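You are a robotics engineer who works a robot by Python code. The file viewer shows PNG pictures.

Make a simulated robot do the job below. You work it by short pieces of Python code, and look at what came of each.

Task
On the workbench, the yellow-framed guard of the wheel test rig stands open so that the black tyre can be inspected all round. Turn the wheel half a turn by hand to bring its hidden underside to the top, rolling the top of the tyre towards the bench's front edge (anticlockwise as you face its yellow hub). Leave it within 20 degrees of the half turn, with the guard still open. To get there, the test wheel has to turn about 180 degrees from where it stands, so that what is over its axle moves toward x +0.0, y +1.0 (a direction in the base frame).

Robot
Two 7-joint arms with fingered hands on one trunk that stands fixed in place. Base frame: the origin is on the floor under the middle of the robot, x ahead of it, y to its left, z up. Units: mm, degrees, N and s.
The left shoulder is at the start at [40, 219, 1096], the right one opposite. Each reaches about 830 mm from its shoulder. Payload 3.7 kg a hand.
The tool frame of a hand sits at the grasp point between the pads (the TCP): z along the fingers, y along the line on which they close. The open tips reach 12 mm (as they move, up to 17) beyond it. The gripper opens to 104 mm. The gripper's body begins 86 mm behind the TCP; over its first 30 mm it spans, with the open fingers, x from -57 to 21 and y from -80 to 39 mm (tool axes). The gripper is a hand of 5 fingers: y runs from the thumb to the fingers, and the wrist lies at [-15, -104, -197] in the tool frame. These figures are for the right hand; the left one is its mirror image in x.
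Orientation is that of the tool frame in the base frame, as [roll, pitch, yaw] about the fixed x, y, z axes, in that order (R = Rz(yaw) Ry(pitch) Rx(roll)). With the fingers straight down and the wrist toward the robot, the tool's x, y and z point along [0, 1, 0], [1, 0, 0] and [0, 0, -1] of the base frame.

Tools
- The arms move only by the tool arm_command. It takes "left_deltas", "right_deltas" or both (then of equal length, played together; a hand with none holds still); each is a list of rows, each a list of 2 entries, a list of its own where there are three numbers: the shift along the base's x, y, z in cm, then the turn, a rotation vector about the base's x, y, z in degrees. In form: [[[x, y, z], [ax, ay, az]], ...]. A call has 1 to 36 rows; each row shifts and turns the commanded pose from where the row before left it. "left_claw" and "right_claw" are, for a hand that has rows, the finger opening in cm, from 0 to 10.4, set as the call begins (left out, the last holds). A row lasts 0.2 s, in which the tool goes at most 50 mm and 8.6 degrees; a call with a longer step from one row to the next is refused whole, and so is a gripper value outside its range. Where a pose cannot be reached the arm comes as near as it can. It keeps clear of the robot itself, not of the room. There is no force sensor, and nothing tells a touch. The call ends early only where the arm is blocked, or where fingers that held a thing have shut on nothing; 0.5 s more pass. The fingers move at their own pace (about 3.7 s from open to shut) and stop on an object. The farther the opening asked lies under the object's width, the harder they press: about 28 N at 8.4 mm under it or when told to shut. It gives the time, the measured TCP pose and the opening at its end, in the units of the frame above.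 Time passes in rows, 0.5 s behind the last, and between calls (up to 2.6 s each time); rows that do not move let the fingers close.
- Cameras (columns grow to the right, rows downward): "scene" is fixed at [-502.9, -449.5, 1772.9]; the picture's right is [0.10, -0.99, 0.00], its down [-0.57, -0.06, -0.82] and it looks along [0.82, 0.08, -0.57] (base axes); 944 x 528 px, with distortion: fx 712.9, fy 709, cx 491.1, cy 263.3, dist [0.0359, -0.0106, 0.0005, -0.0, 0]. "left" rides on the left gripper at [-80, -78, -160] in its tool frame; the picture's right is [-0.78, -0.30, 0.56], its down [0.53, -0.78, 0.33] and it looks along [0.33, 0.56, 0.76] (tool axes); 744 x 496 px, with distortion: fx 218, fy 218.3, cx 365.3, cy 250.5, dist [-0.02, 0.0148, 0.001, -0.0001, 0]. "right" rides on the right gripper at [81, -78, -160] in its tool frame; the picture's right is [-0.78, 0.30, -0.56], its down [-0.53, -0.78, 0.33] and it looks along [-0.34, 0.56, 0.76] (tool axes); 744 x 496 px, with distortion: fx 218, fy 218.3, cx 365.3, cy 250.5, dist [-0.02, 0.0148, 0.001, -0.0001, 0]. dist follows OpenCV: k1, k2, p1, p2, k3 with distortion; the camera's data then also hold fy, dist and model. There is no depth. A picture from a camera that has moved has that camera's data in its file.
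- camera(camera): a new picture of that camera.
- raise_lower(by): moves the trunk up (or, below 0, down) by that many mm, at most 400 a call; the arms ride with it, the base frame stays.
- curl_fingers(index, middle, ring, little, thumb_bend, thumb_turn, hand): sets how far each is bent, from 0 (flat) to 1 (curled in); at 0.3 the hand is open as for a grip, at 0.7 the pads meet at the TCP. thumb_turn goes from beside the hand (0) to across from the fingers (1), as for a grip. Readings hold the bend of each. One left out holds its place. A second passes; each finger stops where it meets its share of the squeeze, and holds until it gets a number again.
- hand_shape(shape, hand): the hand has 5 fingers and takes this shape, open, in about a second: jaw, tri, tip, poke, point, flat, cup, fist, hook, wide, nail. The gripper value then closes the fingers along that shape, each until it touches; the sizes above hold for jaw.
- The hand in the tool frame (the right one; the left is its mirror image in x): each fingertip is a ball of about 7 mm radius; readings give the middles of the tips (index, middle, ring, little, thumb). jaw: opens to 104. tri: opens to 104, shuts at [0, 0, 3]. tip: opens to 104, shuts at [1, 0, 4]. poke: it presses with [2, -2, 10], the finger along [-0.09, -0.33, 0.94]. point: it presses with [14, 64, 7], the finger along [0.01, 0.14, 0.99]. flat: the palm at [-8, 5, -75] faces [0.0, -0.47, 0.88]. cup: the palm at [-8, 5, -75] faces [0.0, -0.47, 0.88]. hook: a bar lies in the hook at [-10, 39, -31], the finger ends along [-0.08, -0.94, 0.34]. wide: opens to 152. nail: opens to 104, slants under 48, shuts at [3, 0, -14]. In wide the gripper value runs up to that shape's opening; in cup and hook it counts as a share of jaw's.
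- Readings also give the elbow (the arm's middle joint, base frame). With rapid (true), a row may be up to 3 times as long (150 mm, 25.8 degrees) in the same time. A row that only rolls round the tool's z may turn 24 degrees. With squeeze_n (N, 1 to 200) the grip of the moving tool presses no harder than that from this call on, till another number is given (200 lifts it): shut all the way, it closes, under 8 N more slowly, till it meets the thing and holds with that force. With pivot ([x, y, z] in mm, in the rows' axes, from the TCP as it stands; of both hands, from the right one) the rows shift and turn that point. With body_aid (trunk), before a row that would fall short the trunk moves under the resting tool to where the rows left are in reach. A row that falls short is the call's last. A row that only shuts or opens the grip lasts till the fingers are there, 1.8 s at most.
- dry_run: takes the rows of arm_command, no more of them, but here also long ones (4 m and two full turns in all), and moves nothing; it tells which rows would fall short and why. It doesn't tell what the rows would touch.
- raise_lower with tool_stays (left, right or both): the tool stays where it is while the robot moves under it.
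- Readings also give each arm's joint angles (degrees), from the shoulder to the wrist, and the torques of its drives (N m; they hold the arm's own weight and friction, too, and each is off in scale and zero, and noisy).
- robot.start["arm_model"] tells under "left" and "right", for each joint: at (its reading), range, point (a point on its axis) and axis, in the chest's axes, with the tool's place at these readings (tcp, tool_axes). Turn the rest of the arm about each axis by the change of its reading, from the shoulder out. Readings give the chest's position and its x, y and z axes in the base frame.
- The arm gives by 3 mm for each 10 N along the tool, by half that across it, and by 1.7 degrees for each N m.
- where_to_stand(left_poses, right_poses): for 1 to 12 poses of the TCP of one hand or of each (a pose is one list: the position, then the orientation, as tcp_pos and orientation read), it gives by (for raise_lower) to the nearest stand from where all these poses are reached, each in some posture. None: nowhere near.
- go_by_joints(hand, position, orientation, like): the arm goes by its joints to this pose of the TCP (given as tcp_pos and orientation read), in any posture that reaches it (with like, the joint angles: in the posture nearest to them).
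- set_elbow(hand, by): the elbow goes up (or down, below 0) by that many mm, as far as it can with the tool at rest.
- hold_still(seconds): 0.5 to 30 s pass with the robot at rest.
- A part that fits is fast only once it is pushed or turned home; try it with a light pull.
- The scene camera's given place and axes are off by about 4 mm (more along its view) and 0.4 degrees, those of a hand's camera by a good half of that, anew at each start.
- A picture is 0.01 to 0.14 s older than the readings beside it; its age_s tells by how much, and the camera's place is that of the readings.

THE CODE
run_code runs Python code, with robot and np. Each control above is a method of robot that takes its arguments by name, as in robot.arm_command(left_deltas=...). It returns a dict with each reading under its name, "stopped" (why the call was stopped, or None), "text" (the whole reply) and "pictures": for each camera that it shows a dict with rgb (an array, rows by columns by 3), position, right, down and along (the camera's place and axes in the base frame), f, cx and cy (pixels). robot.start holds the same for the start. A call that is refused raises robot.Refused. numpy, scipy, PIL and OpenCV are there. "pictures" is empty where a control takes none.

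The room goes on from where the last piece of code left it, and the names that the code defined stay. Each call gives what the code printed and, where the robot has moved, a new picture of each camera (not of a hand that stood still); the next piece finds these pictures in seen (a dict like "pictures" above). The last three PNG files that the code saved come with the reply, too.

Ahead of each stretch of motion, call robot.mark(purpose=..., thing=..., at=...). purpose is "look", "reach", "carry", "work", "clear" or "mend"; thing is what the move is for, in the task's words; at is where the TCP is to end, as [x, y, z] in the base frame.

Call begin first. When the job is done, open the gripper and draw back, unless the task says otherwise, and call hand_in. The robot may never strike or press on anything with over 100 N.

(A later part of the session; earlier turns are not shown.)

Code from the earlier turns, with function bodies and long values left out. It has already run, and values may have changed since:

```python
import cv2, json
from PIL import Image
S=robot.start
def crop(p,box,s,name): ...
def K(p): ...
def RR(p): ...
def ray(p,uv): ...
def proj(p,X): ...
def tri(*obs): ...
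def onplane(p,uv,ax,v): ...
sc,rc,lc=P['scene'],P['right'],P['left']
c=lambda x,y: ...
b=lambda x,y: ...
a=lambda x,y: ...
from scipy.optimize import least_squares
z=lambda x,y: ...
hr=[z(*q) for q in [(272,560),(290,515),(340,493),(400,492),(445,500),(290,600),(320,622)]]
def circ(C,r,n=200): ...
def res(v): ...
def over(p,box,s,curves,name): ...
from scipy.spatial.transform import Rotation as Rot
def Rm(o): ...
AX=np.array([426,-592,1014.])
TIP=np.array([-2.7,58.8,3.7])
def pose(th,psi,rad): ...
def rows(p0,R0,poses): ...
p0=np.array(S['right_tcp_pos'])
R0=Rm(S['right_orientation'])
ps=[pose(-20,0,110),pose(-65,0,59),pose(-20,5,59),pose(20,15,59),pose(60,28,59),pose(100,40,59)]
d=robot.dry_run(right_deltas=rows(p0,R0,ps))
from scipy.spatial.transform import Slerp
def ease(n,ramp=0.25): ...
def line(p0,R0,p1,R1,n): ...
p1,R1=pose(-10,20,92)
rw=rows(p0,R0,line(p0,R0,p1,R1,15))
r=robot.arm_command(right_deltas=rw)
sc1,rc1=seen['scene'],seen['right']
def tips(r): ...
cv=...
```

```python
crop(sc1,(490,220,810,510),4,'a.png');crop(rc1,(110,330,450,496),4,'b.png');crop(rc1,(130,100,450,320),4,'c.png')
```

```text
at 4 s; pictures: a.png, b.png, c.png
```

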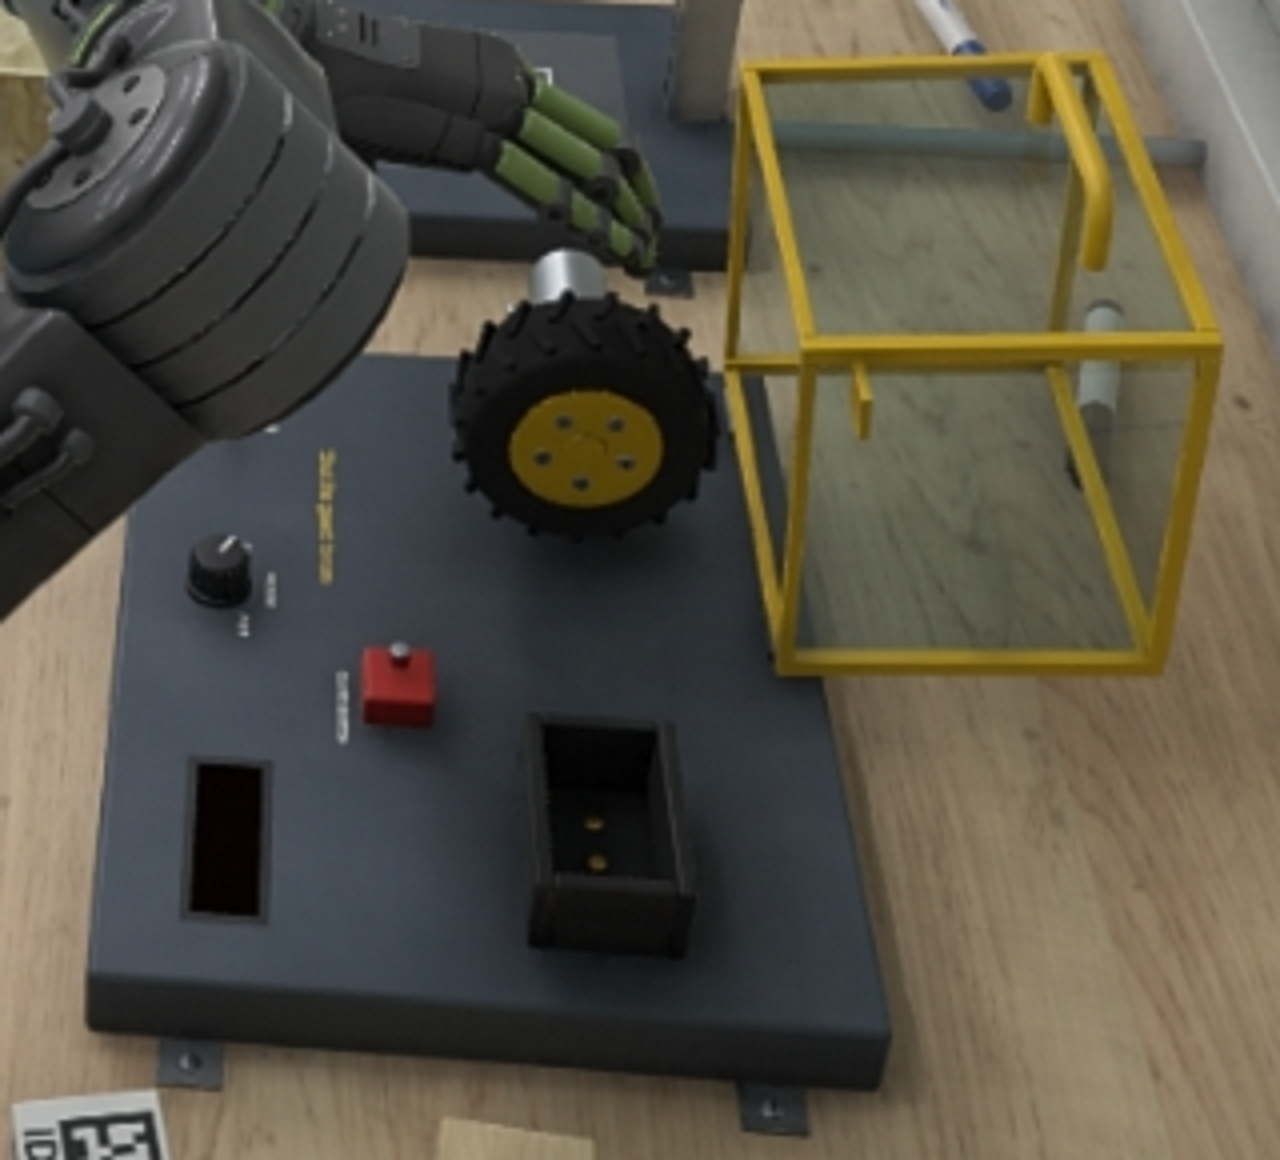

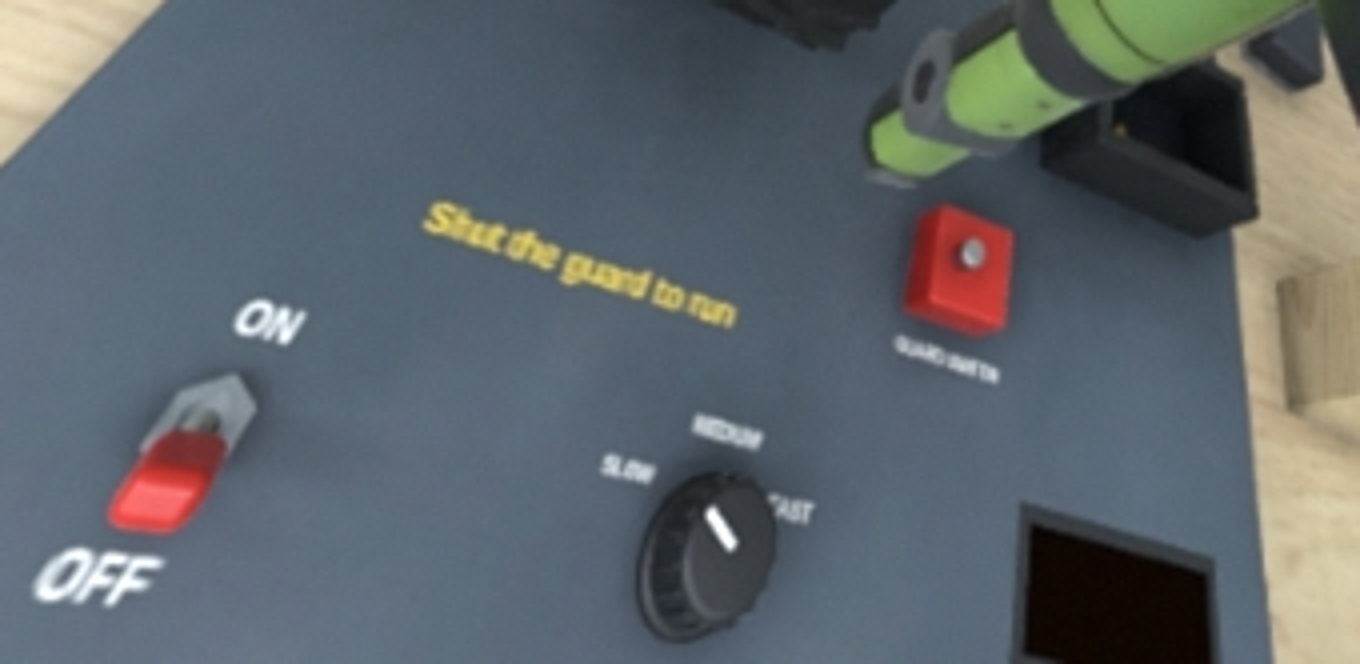

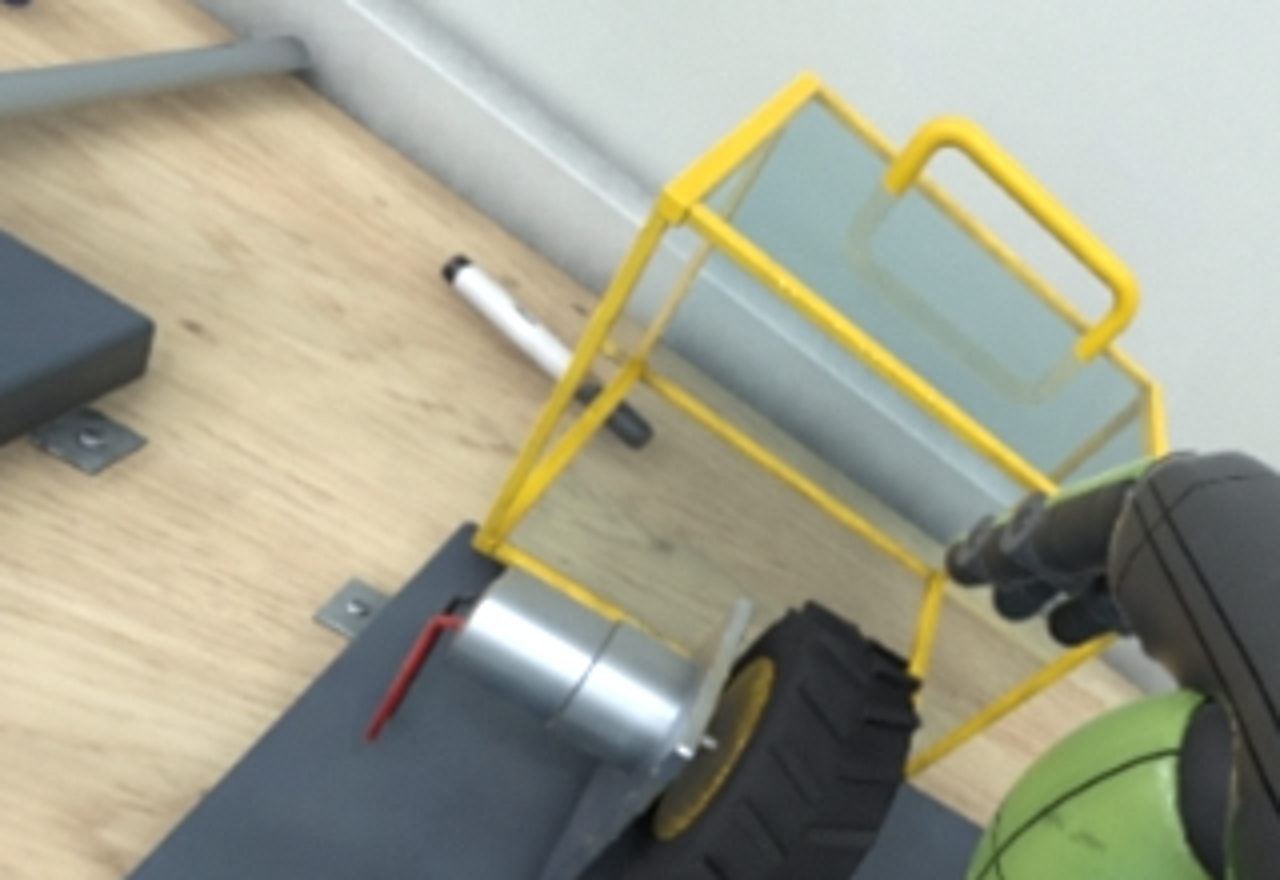

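```python
def U(x0,y0,s): return lambda x,y:(x0+(x+.5)/s-.5,y0+(y+.5)/s-.5)
A=U(490,220,4);B=U(110,330,4);Cc=U(130,100,4);b3=U(230,120,3);W=U(230,210,7);A7=U(580,230,7)
pts={
'pin':[('s',A(399,650)),(1,B(972,252)),(0,b(227,559))],
'knobmark':[('s',A(229,545)),(1,B(721,528)),(0,b(144,362))],
'medium':[('s',A(270,590)),(1,B(728,432)),(0,b(155,404))],
'gs':[('s',A(342,707)),(1,B(946,360)),(0,b(153,568))],
'disp1':[('s',A(273,760)),(1,B(1023,503)),(0,b3(249,609))],
'disp2':[('s',A(268,924)),(1,B(1216,557)),(0,b3(192,737))],
'textS':[('s',A(327,449)),(1,B(427,215)),(0,b(262,272))],
'textn':[('s',A(326,584)),(1,B(736,317)),(0,b(200,418))],
'screw':[('s',A(670,281)),(1,Cc(90,436))],
'gft':[('s',A(749,70)),(1,Cc(676,202))],
'gftr':[('s',A(1097,59)),(1,Cc(808,83))],
'gntr':[('s',A(1211,345)),(1,Cc(1153,388))],
'gfl':[('s',A(732,363)),(1,Cc(488,542))],
'gflr':[('s',A(1054,366)),(1,Cc(638,370))],
'gnlr':[('s',A(1155,664)),(1,Cc(936,577))],
'tab1':[('s',A(190,1060)),(0,b3(105,787))],
'tab2':[('s',A(772,1107)),(0,b3(378,884))],
'toggle':[('s',c(189,399)),(1,B(150,503)),(0,b(212,165))],
}
cams={'s':sc1,0:rc,1:rc1}
def adj(p,d):
    q=dict(p);R=RR(p); q['position']=p['position']+R.T@d[:3]
    R2=Rot.from_rotvec(d[3:],degrees=True).as_matrix()@R
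    q['right'],q['down'],q['along']=R2;return q
X0=np.array([tri(*[(cams[k],uv) for k,uv in o])[0] for o in pts.values()])
# hub outline in the scene by colour
def hubpts(p):
    im=cv2.resize(p['rgb'][300:360,605:670],None,fx=8,fy=8,interpolation=cv2.INTER_CUBIC).astype(float)
    y=im[...,0]-im[...,2]; m=(y>0.5*np.median(y[220:280,220:280])).astype(np.uint8)
    cs=max(cv2.findContours(m,cv2.RETR_EXTERNAL,cv2.CHAIN_APPROX_NONE)[0],key=len)[:,0]
    return (cs+.5)/8-.5+[605,300]
hs=hubpts(sc1)[::70]
hb=[W(*q) for q in [(640,378),(657,405),(640,475),(600,560),(545,635),(500,683),(465,701),(444,675),(600,398)]]
def dist_curve(uv,q):
    a_,b_=uv[:-1],uv[1:];d=b_-a_;t=np.clip(((q-a_)*d).sum(1)/(d*d).sum(1),0,1);e=q-a_-d*t[:,None]
    i=np.argmin((e*e).sum(1));return (d[i,0]*e[i,1]-d[i,1]*e[i,0])/np.linalg.norm(d[i])
lug_s_front=[A7(*q) for q in [(166,732),(188,786),(234,835),(300,868),(385,880),(464,873),(532,845),(586,802),(618,752)]]
lug_s_back=[A7(*q) for q in [(178,543),(222,493),(287,456),(365,440),(443,443),(517,465),(575,507)]]
lug_1_front=[W(*q) for q in [(912,428),(911,495),(832,703),(768,808),(695,885),(632,926)]]
lug_1_back=[W(*q) for q in [(718,283),(685,296),(392,835)]]
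def res(v):
    cs={'s':adj(sc1,v[:6]),0:adj(rc,v[6:12]),1:adj(rc1,v[6:12])}
    out=list(v[:3]/[3,3,5])+list(v[3:6]/.35)+list(v[6:9]/2.2)+list(v[9:12]/.22)
    xc,y,zz,hw,rh,lw,Rl=v[12:19]
    for X,o in zip(v[19:].reshape(-1,3),pts.values()):
        for k,uv in o: out+=list((proj(cs[k],X)[0]-uv)/.6)
    for k,q,x,rr,sg in(('s',hs,xc-hw,rh,.5),(0,hr,xc-hw,rh,.8),(1,hb,xc+hw,rh,.6),('s',lug_s_front,xc-lw,Rl,.6),('s',lug_s_back,xc+lw,Rl,.6),(1,lug_1_front,xc-lw,Rl,.6),(1,lug_1_back,xc+lw,Rl,.8)):
        uv=proj(cs[k],circ([x,y,zz],rr,200)); out+=[dist_curve(uv,np.array(u))/sg for u in q]
    return np.array(out)
s=least_squares(res,np.r_[np.zeros(12),437,-594,1010,20,30,17,52,X0.ravel()],loss='soft_l1')
sd=np.sqrt(np.diag(np.linalg.inv(s.jac.T@s.jac)))
print(s.x[:12].round(2));print(s.x[12:19].round(1),sd[12:19].round(1),np.sqrt(np.mean(s.fun**2)),np.abs(s.fun).max())
for n,X in zip(pts,s.x[19:].reshape(-1,3)):print(n,X.round(1))
DS,DH=s.x[:6],s.x[6:12];xc,y,zz,hw,rh,lw,Rl=s.x[12:19]
cv=[(circ([xc-hw,y,zz],rh),(255,0,0)),(circ([xc-lw,y,zz],Rl),(0,255,0)),(circ([xc+lw,y,zz],Rl),(0,255,255)),(circ([xc+hw,y,zz],rh),(255,0,255))]+[(circ(t,7),(255,255,255)) for t in tips(r)]
over(adj(sc1,DS),(580,230,720,370),7,cv,'a.png');over(adj(rc1,DH),(260,210,420,390),6,cv,'b.png')
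```

```text
[ 1.26 -0.2   0.23  0.2  -0.12 -0.5  -0.18  0.02 -0.15  0.   -0.16  0.02]
[ 431.  -597.2 1006.1   19.7   31.2   18.3   53.4] [0.9 1.  2.7 0.4 0.3 0.7 0.6] 0.517867316483842 2.88449580515748
pin [ 335.4 -523.8  959.1]
knobmark [ 394.  -453.1  957.1]
medium [ 389.6 -472.4  936.7]
gs [ 324.4 -502.2  935.9]
disp1 [ 291.3 -474.8  937.2]
disp2 [ 209.4 -474.9  937.6]
textS [ 481.7 -495.5  937.8]
textn [ 396.  -495.8  935.9]
screw [ 668.5 -668.1  903.7]
gft [ 544.8 -663.7 1109.2]
gftr [ 545.7 -804.4 1121.8]
gntr [ 353.3 -804.3 1121.9]
gfl [ 545. -678.  949.]
gflr [ 543.8 -818.9  959.4]
gnlr [ 353.7 -819.4  960.7]
tab1 [ 170.7 -448.2  905.4]
tab2 [ 171.  -656.7  904.2]
toggle [ 499.7 -441.5  963.9]
at 4 s; pictures: a.png, b.png
```

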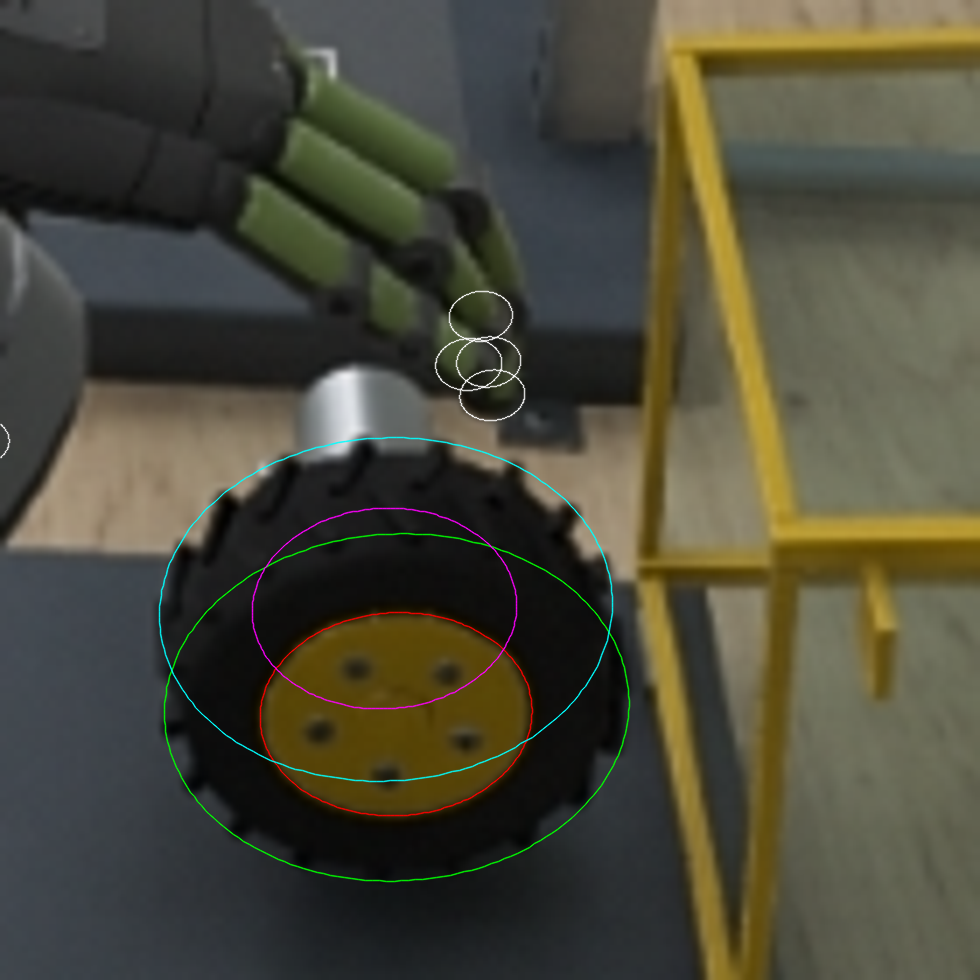

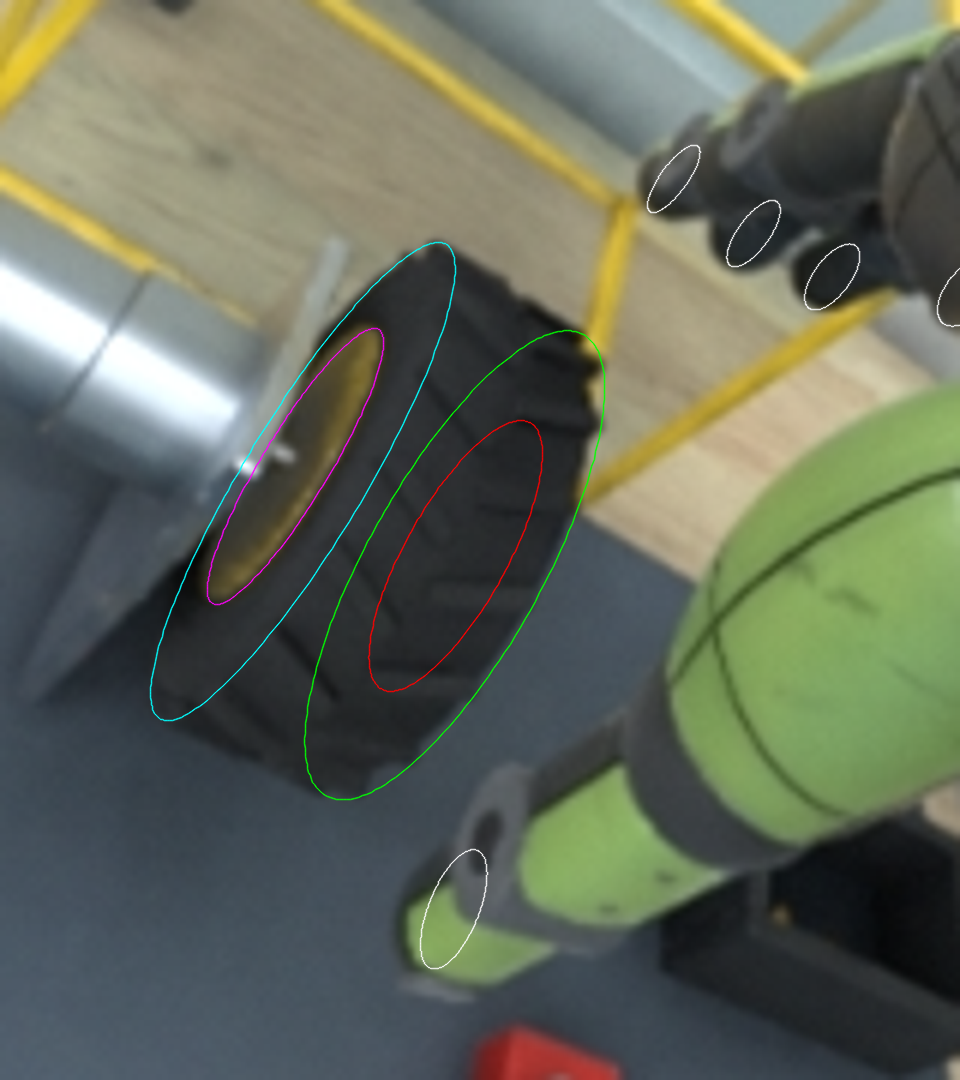

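```python
AX=np.array([431.5,-597.2,1006.1])
robot.mark(purpose='reach',thing='black tyre of the test wheel',at=pose(-75,15,56)[0].tolist())
r=robot.curl_fingers(thumb_turn=0,thumb_bend=0.2,hand='right');print({k:v for k,v in r.items() if k.startswith('right')})
def now(r): return np.array(r['right_tcp_pos']),Rm(r['right_orientation'])
def psi_of(th): return np.interp(th,[-75,95],[15,45])
appr=[pose(*q) for q in [(-14,20,89),(-24,19,82),(-38,18,76),(-53,17,72),(-66,16,68),(-73,15,63),(-75,15,59),(-75,15,56)]]
arc=[pose(t,psi_of(t),56) for t in np.linspace(-70,100,18)]
print(robot.dry_run(right_deltas=rows(*now(r),appr+arc))['text'])
for p,R in (appr[-1],arc[7],arc[-1]): print((p+R.apply(np.array(r['right_fingertips']))).round())
```

```text
{'right_tcp_pos': [428.7, -550.8, 1089.5], 'right_orientation': [159.9, 0.2, 0.0], 'right_width': 121.2, 'right_shape': 'fingers', 'right_bend': [0.3, 0.3, 0.3, 0.3, 0.27, 0.62], 'right_fingertips': [[6.4, 58.6, 3.9], [-11.8, 58.9, 3.6], [-28.3, 59.0, 0.6], [-42.5, 57.4, -19.5], [54.3, -66.6, -14.3]], 'right_joint angles': [-18.8, 135.4, 11.9, 97.9, 77.3, -93.2, 110.9], 'right_joint torques': [9.71, 7.82, 3.51, -3.47, -0.9, -0.31, 0.09], 'right_elbow': [131.1, -438.2, 1307.4]}
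every row is in reach
right fingertips at the last pose, as now bent (base frame): [[440.0, -541.0, 996.0], [423.0, -542.0, 996.0], [406.0, -539.0, 998.0], [391.0, -524.0, 1010.0], [488.0, -440.0, 919.0]]
[[ 441. -651. 1020.]
 [ 422. -651. 1021.]
 [ 406. -651. 1024.]
 [ 392. -644. 1043.]
 [ 488. -526. 1006.]]
[[ 441. -597. 1062.]
 [ 422. -597. 1062.]
 [ 406. -596. 1065.]
 [ 392. -585. 1082.]
 [ 488. -478. 1019.]]
[[ 441. -542.  996.]
 [ 422. -542.  997.]
 [ 406. -540.  999.]
 [ 392. -525. 1012.]
 [ 488. -441.  920.]]
at 5 s; pictures: scene, right
```

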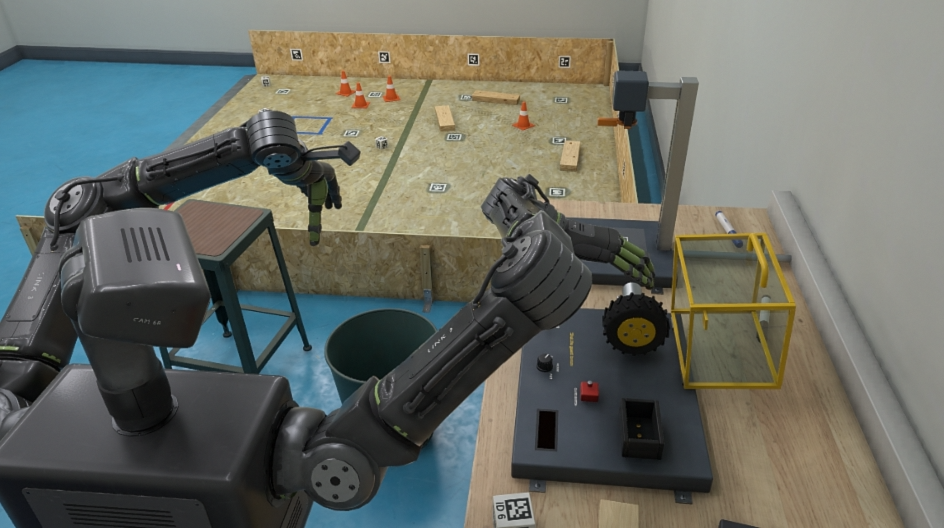

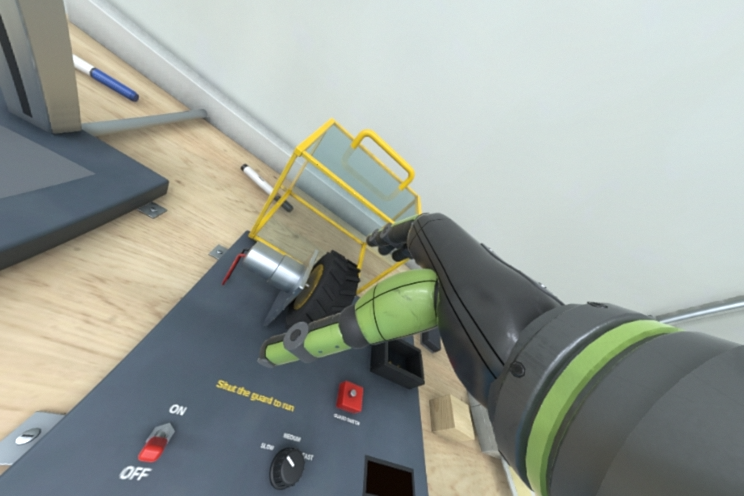

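```python
q=robot.camera(camera='right');print(q['text']);Image.fromarray(q['pictures']['right']['rgb']).save('a.png')
print(robot.dry_run(right_deltas=rows(*now(r),appr+arc))['text'])
```

```text
taken
every row is in reach
right fingertips at the last pose, as now bent (base frame): [[440.0, -541.0, 996.0], [423.0, -542.0, 996.0], [406.0, -539.0, 998.0], [391.0, -524.0, 1010.0], [488.0, -440.0, 919.0]]
at 5 s; pictures: scene, a.png
```

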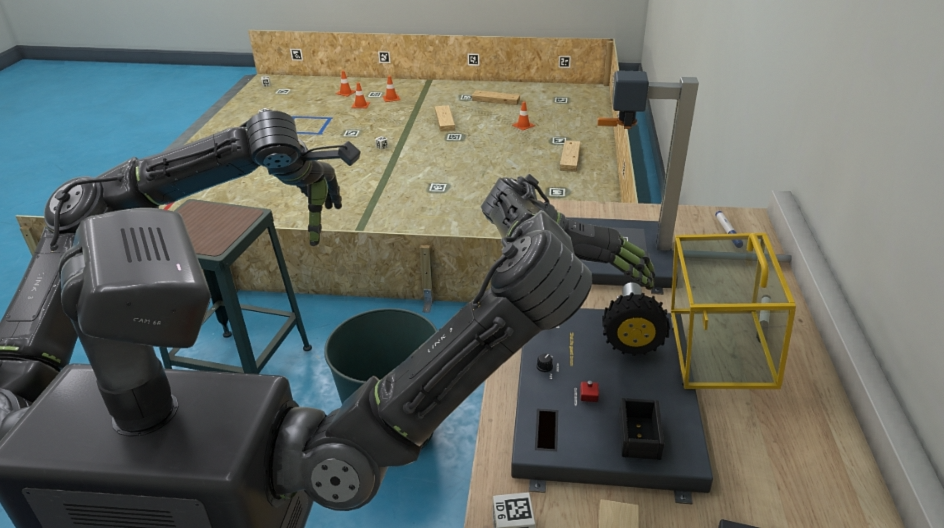

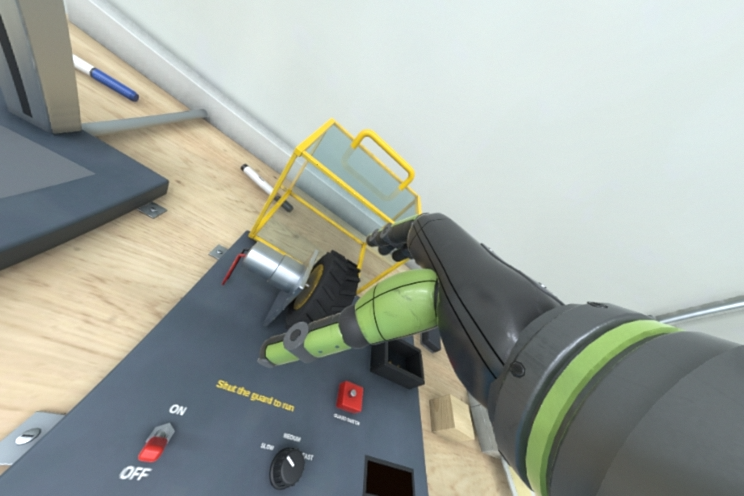

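```python
def show(r,target=None):
    print(r['stopped'],r['time'],{k[6:]:v for k,v in r.items() if k.startswith('right_')})
    T=tips(r);d=T-AX
    print('tips',T.round(1).tolist(),'rad',np.hypot(d[:,1],d[:,2]).round(1),'th',np.degrees(np.arctan2(d[:,1],d[:,2])).round(1))
    if target is not None: print('err',(np.array(r['right_tcp_pos'])-target[0]).round(1),(Rm(r['right_orientation'])*target[1].inv()).as_rotvec(degrees=True).round(2))
r=robot.arm_command(right_deltas=rows(*now(r),appr));cur=appr[-1];show(r,cur)
def face(p,name=None,s=6,half=75):
    q=adj(p,DS);g=(np.arange(2*half*s)+.5)/s-half;Y,Z=np.meshgrid(-g,-g)
    X=np.c_[np.full(Y.size,xc-hw),y+Y.ravel(),zz+Z.ravel()]
    uv=proj(q,X).reshape(*Y.shape,2).astype(np.float32)
    im=cv2.remap(p['rgb'],uv[...,0],uv[...,1],cv2.INTER_CUBIC)
    return (255*(im/255.)**.7).astype(np.uint8)
F0=face(sc1)
def look(r):
    ps=r['pictures']
    Image.fromarray(np.hstack([F0,face(ps['scene'])])).save('a.png');crop(ps['right'],(260,180,440,340),6,'b.png')
print(r['pictures'].keys())
if r['pictures']: look(r)
```

```text
None 7.4 {'tcp_pos': [433.8, -596.9, 1009.3], 'orientation': [164.8, -0.4, -0.2], 'width': 151.2, 'shape': 'fingers', 'bend': [0.26, 0.29, 0.3, 0.3, 0.25, 0.02], 'fingertips': [[5.9, 64.5, 1.0], [-10.6, 60.2, 4.3], [-28.5, 60.1, 0.0], [-44.3, 56.0, -19.4], [107.9, -36.4, -84.2]], 'joint angles': [-24.7, 127.3, 9.0, 94.3, 72.4, -85.0, 112.0], 'joint torques': [7.46, 8.54, 4.62, -0.21, 0.91, 0.24, -0.03], 'elbow': [138.5, -468.3, 1264.7]}
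tips [[439.4, -659.4, 1025.3], [422.9, -656.1, 1020.9], [405.0, -654.8, 1024.9], [389.1, -645.7, 1042.4], [541.4, -540.1, 1081.8]] rad [65.1 60.7 60.6 60.6 94.8] th [-72.9 -75.9 -72.  -53.2  37.1]
err [-0.4 -3.4  0.4] [-0.2 -0.4 -0.2]
dict_keys([])
at 7 s; pictures: scene, right
```

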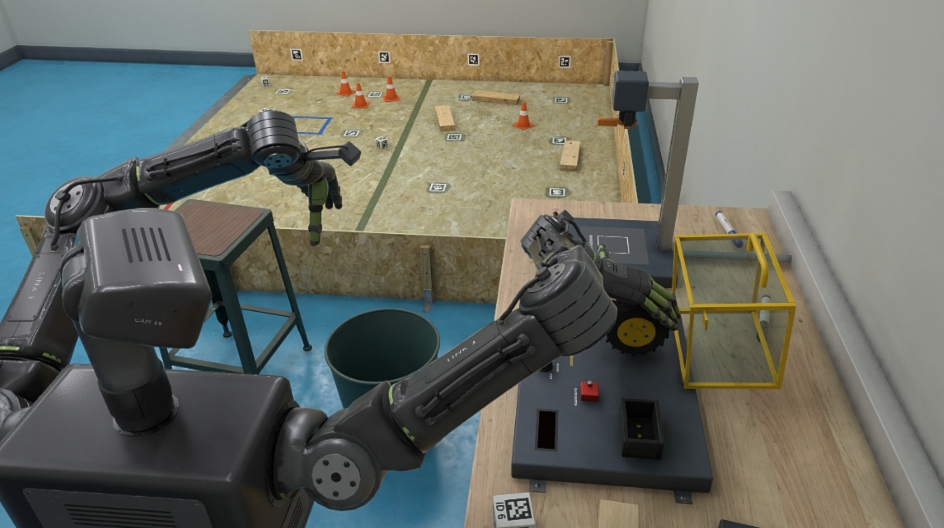

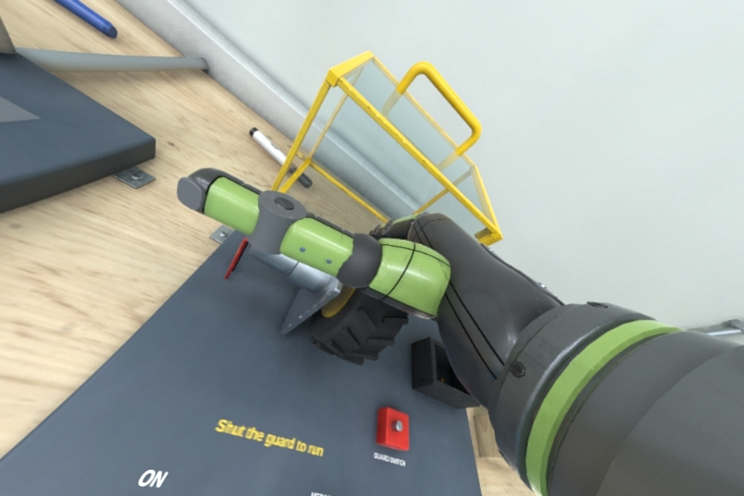

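```python
def bolts(p):
    F=face(p).astype(float);s=6;h=75*s
    ang=np.arange(0,360,.5);t=np.radians(ang)
    best=None
    for dz in (-2,-1,0,1):
      for rr in (16,17,18,19):
        v=cv2.remap(cv2.GaussianBlur(F[...,0]-.5*F[...,2],(0,0),6).astype(np.float32),(h-s*rr*np.sin(t)).astype(np.float32)[None],(h-s*(dz+rr*np.cos(t))).astype(np.float32)[None],cv2.INTER_LINEAR)[0]
        f=v.reshape(5,-1).mean(0);i=f.argmin()
        if best is None or f[i]<best[0]:best=(round(float(f[i]),1),ang[i],rr,dz)
    return best
def look():
    Image.fromarray(np.hstack([F0,face(seen['scene'])])).resize((1400,700)).save('a.png');crop(seen['right'],(260,200,460,380),5,'b.png');print('bolts',bolts(sc1),bolts(seen['scene']))
look();crop(seen['scene'],(590,260,720,380),8,'c.png')
```

```text
bolts (48.7, np.float64(36.0), 18, -1) (47.2, np.float64(34.0), 18, -1)
at 7 s; pictures: a.png, b.png, c.png
```

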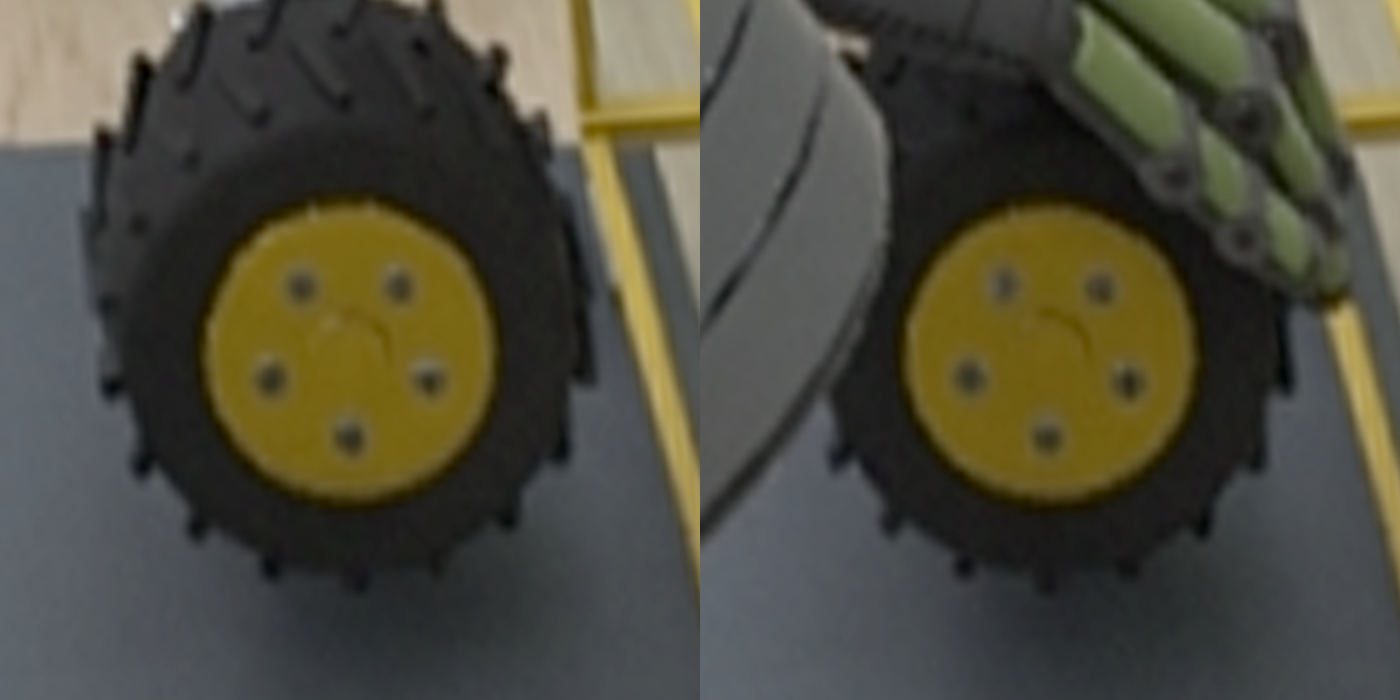

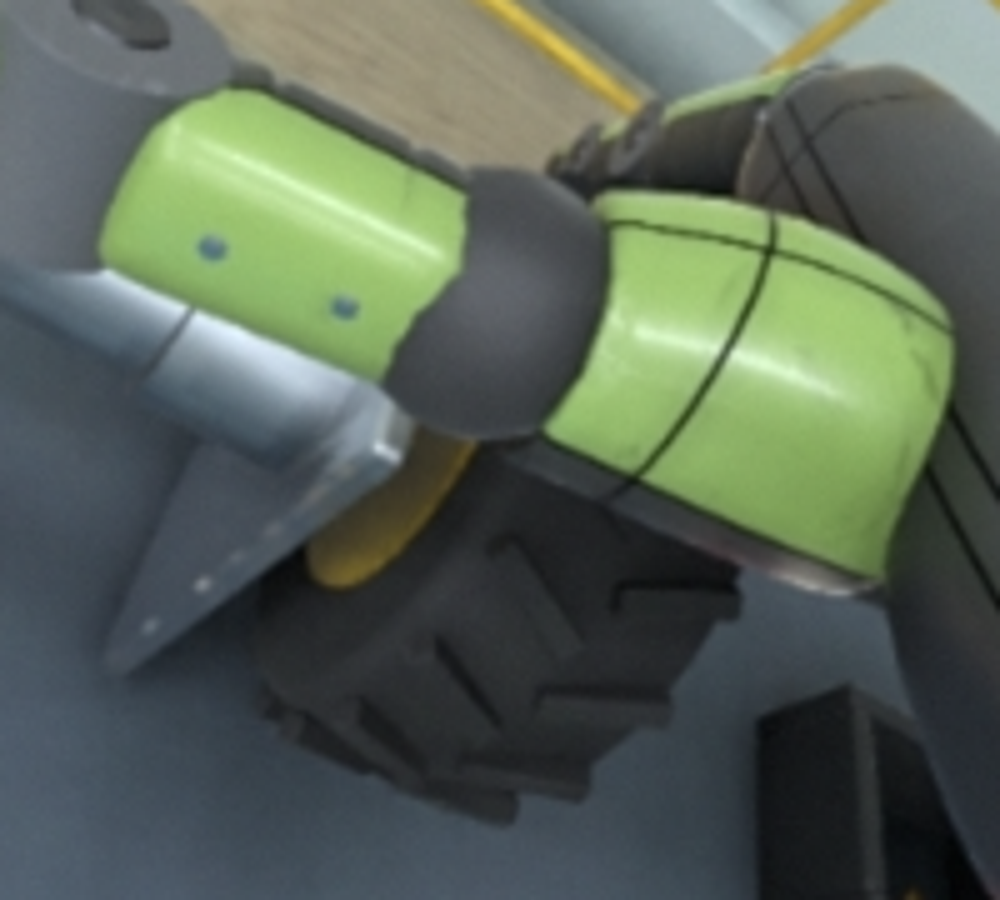

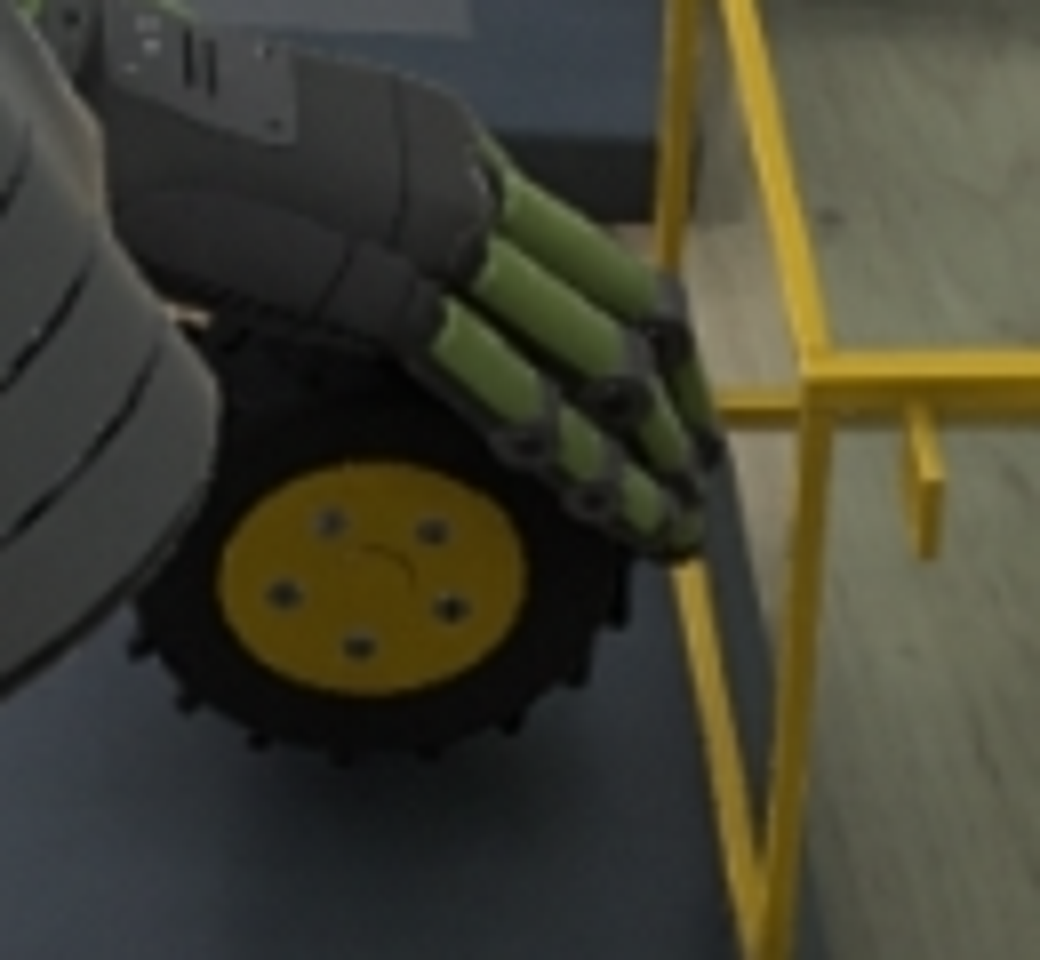

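```python
robot.mark(purpose='work',thing='test wheel (roll the tyre half a turn)',at=pose(95,45,56.5)[0].tolist())
ths=-75+60*ease(8)
seg=[pose(t,psi_of(t),56.5) for t in ths]
r=robot.arm_command(right_deltas=rows(*cur,seg));cur=seg[-1];show(r,cur)
q=robot.camera(camera='scene')['pictures']['scene'];print(bolts(q));Image.fromarray(np.hstack([F0,face(q)])).resize((1400,700)).save('a.png')
```

```text
None 9.3 {'tcp_pos': [434.1, -556.4, 1040.0], 'orientation': [154.1, -0.1, 0.0], 'width': 149.9, 'shape': 'fingers', 'bend': [0.29, 0.29, 0.3, 0.3, 0.23, 0.05], 'fingertips': [[6.3, 61.0, 2.5], [-10.6, 60.2, 4.3], [-28.5, 60.1, 0.0], [-44.3, 56.0, -19.4], [107.9, -36.4, -84.2]], 'joint angles': [-26.0, 135.0, 10.4, 102.1, 70.0, -92.4, 121.3], 'joint torques': [8.88, 6.88, 3.27, -2.54, -0.32, -0.1, 0.1], 'elbow': [157.7, -439.8, 1290.3]}
tips [[440.4, -612.4, 1064.4], [423.5, -612.4, 1062.4], [405.6, -610.5, 1066.2], [389.7, -598.3, 1081.8], [541.9, -486.9, 1100.0]] rad [ 60.2  58.3  61.5  75.7 144.9] th [-14.6 -15.1 -12.4  -0.8  49.6]
err [-0.1  0.8  1.4] [-0.31 -0.1  -0.  ]
(46.9, np.float64(24.0), 18, -1)
at 9 s; pictures: scene, right, a.png
```

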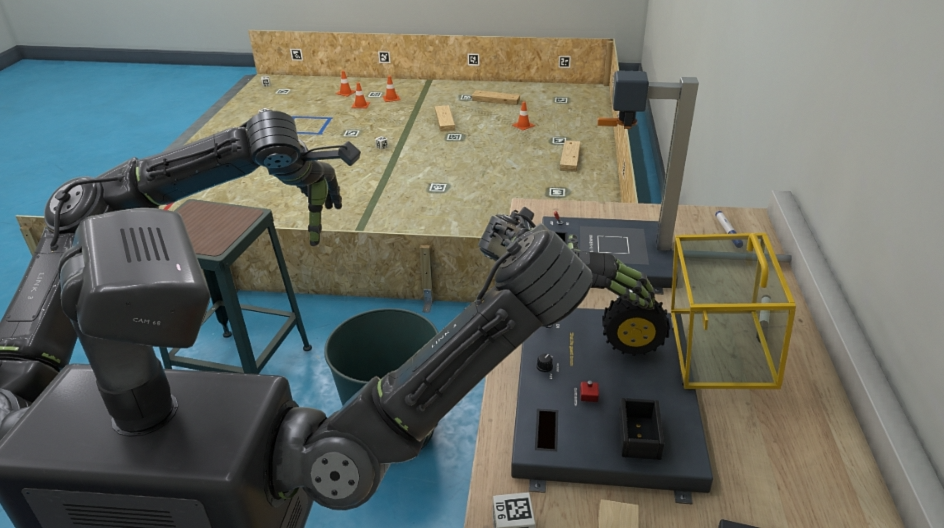

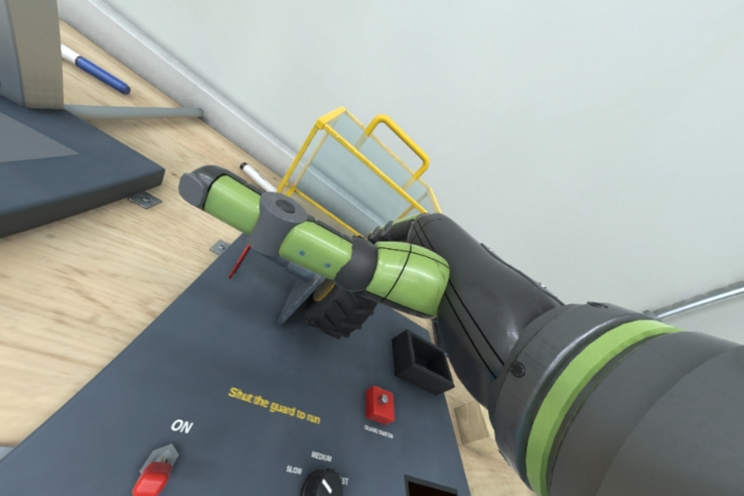

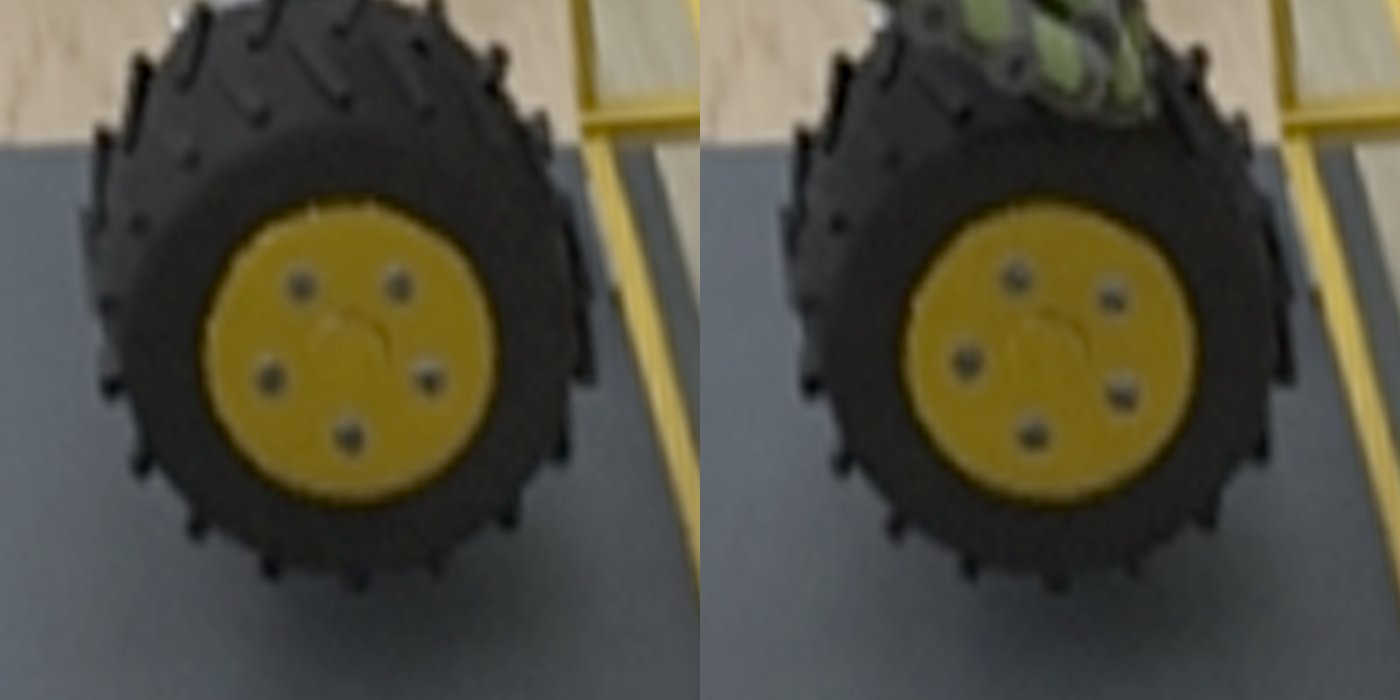

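```python
e=ease(8);ths=-15+62*e
seg=[pose(t,psi_of(t),rad) for t,rad in zip(ths,[55.3,54.7,54.5,54.5,54.5,54.5,54.5,54.5])]
r=robot.arm_command(right_deltas=rows(*cur,seg));cur=seg[-1];show(r,cur)
q=robot.camera(camera='scene')['pictures']['scene'];print(bolts(q));Image.fromarray(np.hstack([F0,face(q)])).resize((1400,700)).save('a.png')
```

```text
None 11.4 {'tcp_pos': [434.2, -504.9, 1014.0], 'orientation': [142.3, -0.4, 0.2], 'width': 147.7, 'shape': 'fingers', 'bend': [0.32, 0.29, 0.3, 0.3, 0.23, 0.05], 'fingertips': [[6.1, 54.2, 3.8], [-10.7, 61.1, 2.2], [-28.5, 60.1, 0.0], [-44.3, 56.0, -19.4], [107.9, -36.4, -84.2]], 'joint angles': [-38.3, 140.6, 17.2, 109.3, 66.0, -104.2, 137.5], 'joint torques': [9.28, 2.54, 0.92, -2.52, 0.15, 0.12, 0.04], 'elbow': [207.2, -417.7, 1279.2]}
tips [[440.2, -550.1, 1044.2], [423.4, -554.6, 1049.5], [405.6, -552.6, 1050.6], [389.7, -537.5, 1063.3], [541.5, -424.2, 1059.1]] rad [ 60.6  60.8  63.   82.7 180.9] th [51.1 44.4 45.1 46.2 73. ]
err [0.  3.  2.8] [-1.17 -0.4   0.2 ]
(48.4, np.float64(17.5), 18, -1)
at 11 s; pictures: scene, right, a.png
```

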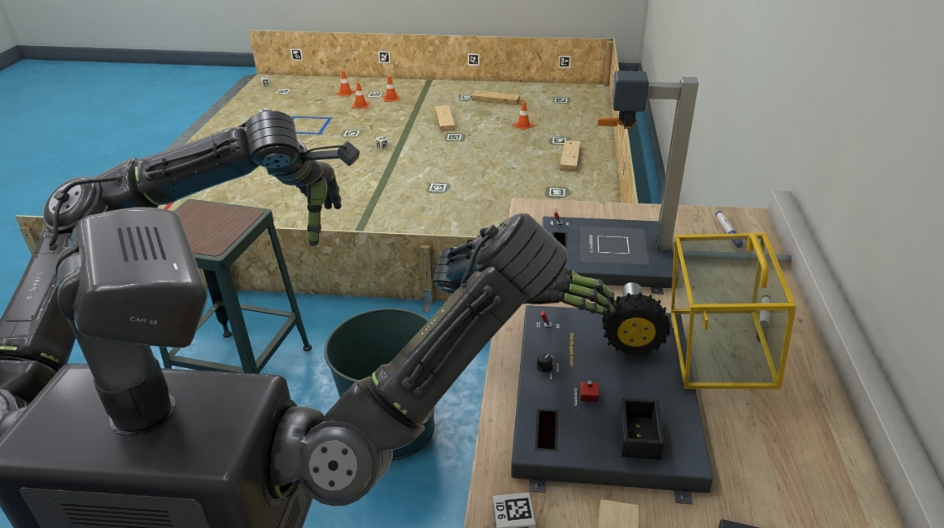

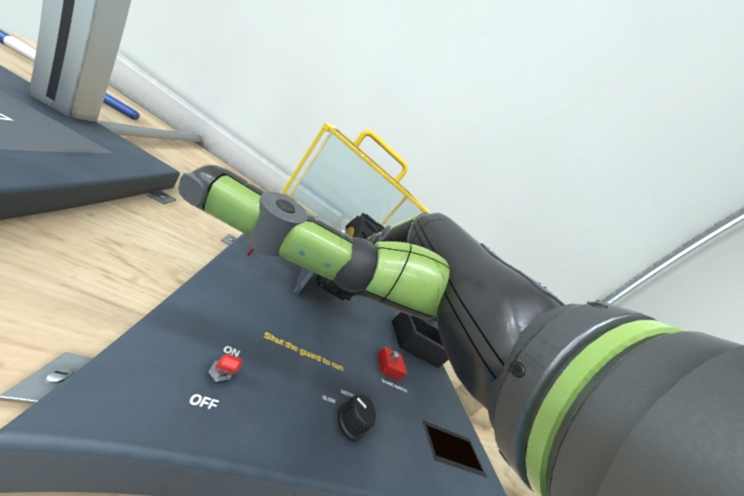

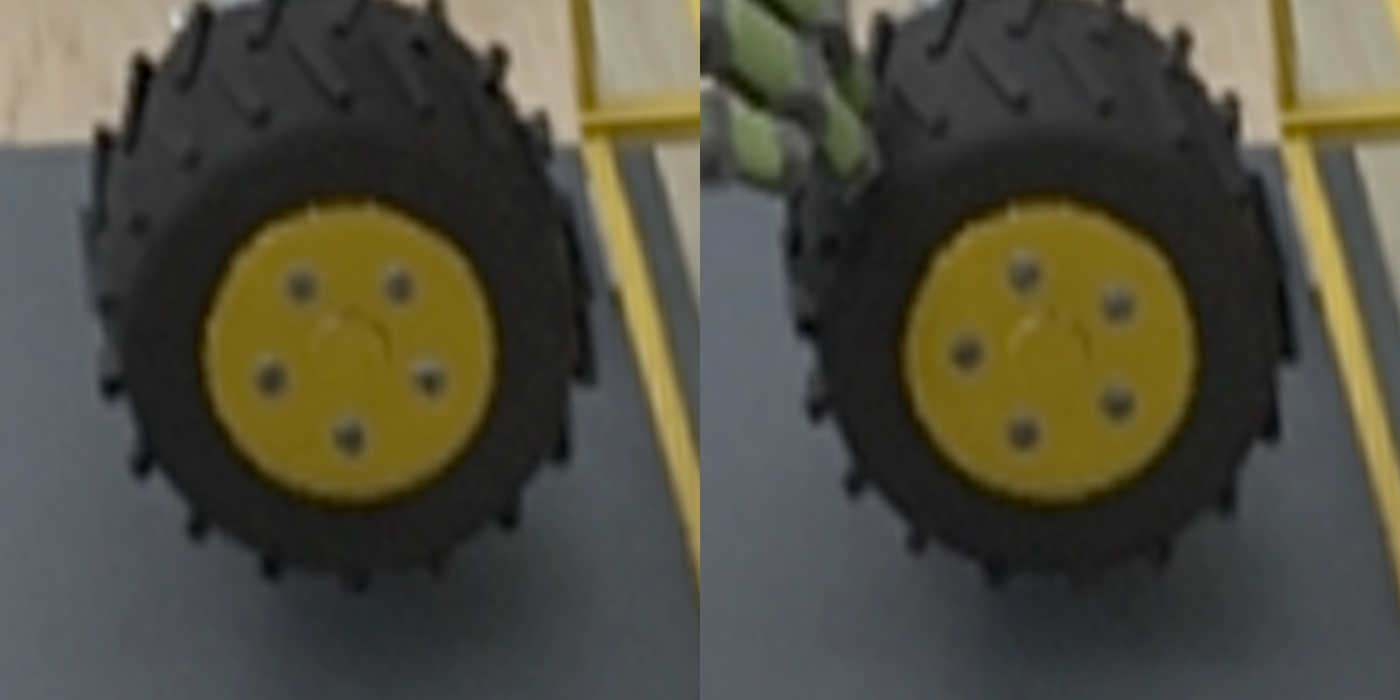

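```python
e=ease(8);ths=47+51*e
seg=[pose(t,psi_of(t),55) for t in ths]
d=robot.dry_run(right_deltas=rows(*cur,seg));print(d['text'])
if d['text'].startswith('every row is in reach'):
    r=robot.arm_command(right_deltas=rows(*cur,seg));cur=seg[-1];show(r,cur)
    q=robot.camera(camera='scene')['pictures']['scene'];print(bolts(q));Image.fromarray(np.hstack([F0,face(q)])).resize((1400,700)).save('a.png')
```

```text
every row is in reach
right fingertips at the last pose, as now bent (base frame): [[440.0, -540.0, 995.0], [423.0, -543.0, 1001.0], [406.0, -540.0, 1001.0], [390.0, -524.0, 1012.0], [542.0, -413.0, 993.0]]
None 13.5 {'tcp_pos': [434.5, -495.4, 958.4], 'orientation': [134.6, 0.1, 0.3], 'width': 148.2, 'shape': 'fingers', 'bend': [0.33, 0.32, 0.31, 0.3, 0.23, 0.05], 'fingertips': [[6.1, 54.2, 3.8], [-11.7, 55.4, 3.4], [-28.8, 58.7, 1.1], [-44.3, 56.0, -19.4], [107.9, -36.4, -84.2]], 'joint angles': [-52.8, 143.0, 20.1, 108.9, 61.5, -110.4, 148.6], 'joint torques': [13.18, 1.34, 0.68, -3.76, -0.8, -1.27, 0.11], 'elbow': [259.7, -405.6, 1237.0]}
tips [[440.9, -536.1, 994.3], [423.1, -536.8, 995.5], [406.0, -537.5, 999.5], [390.4, -521.1, 1012.0], [542.0, -409.3, 991.4]] rad [ 62.2  61.3  60.   76.3 188.4] th [100.9 100.   96.3  85.6  94.5]
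err [ 0.3  3.1 -1.1] [-0.4  0.1  0.3]
(49.2, np.float64(11.0), 18, -1)
at 13 s; pictures: scene, right, a.png
```

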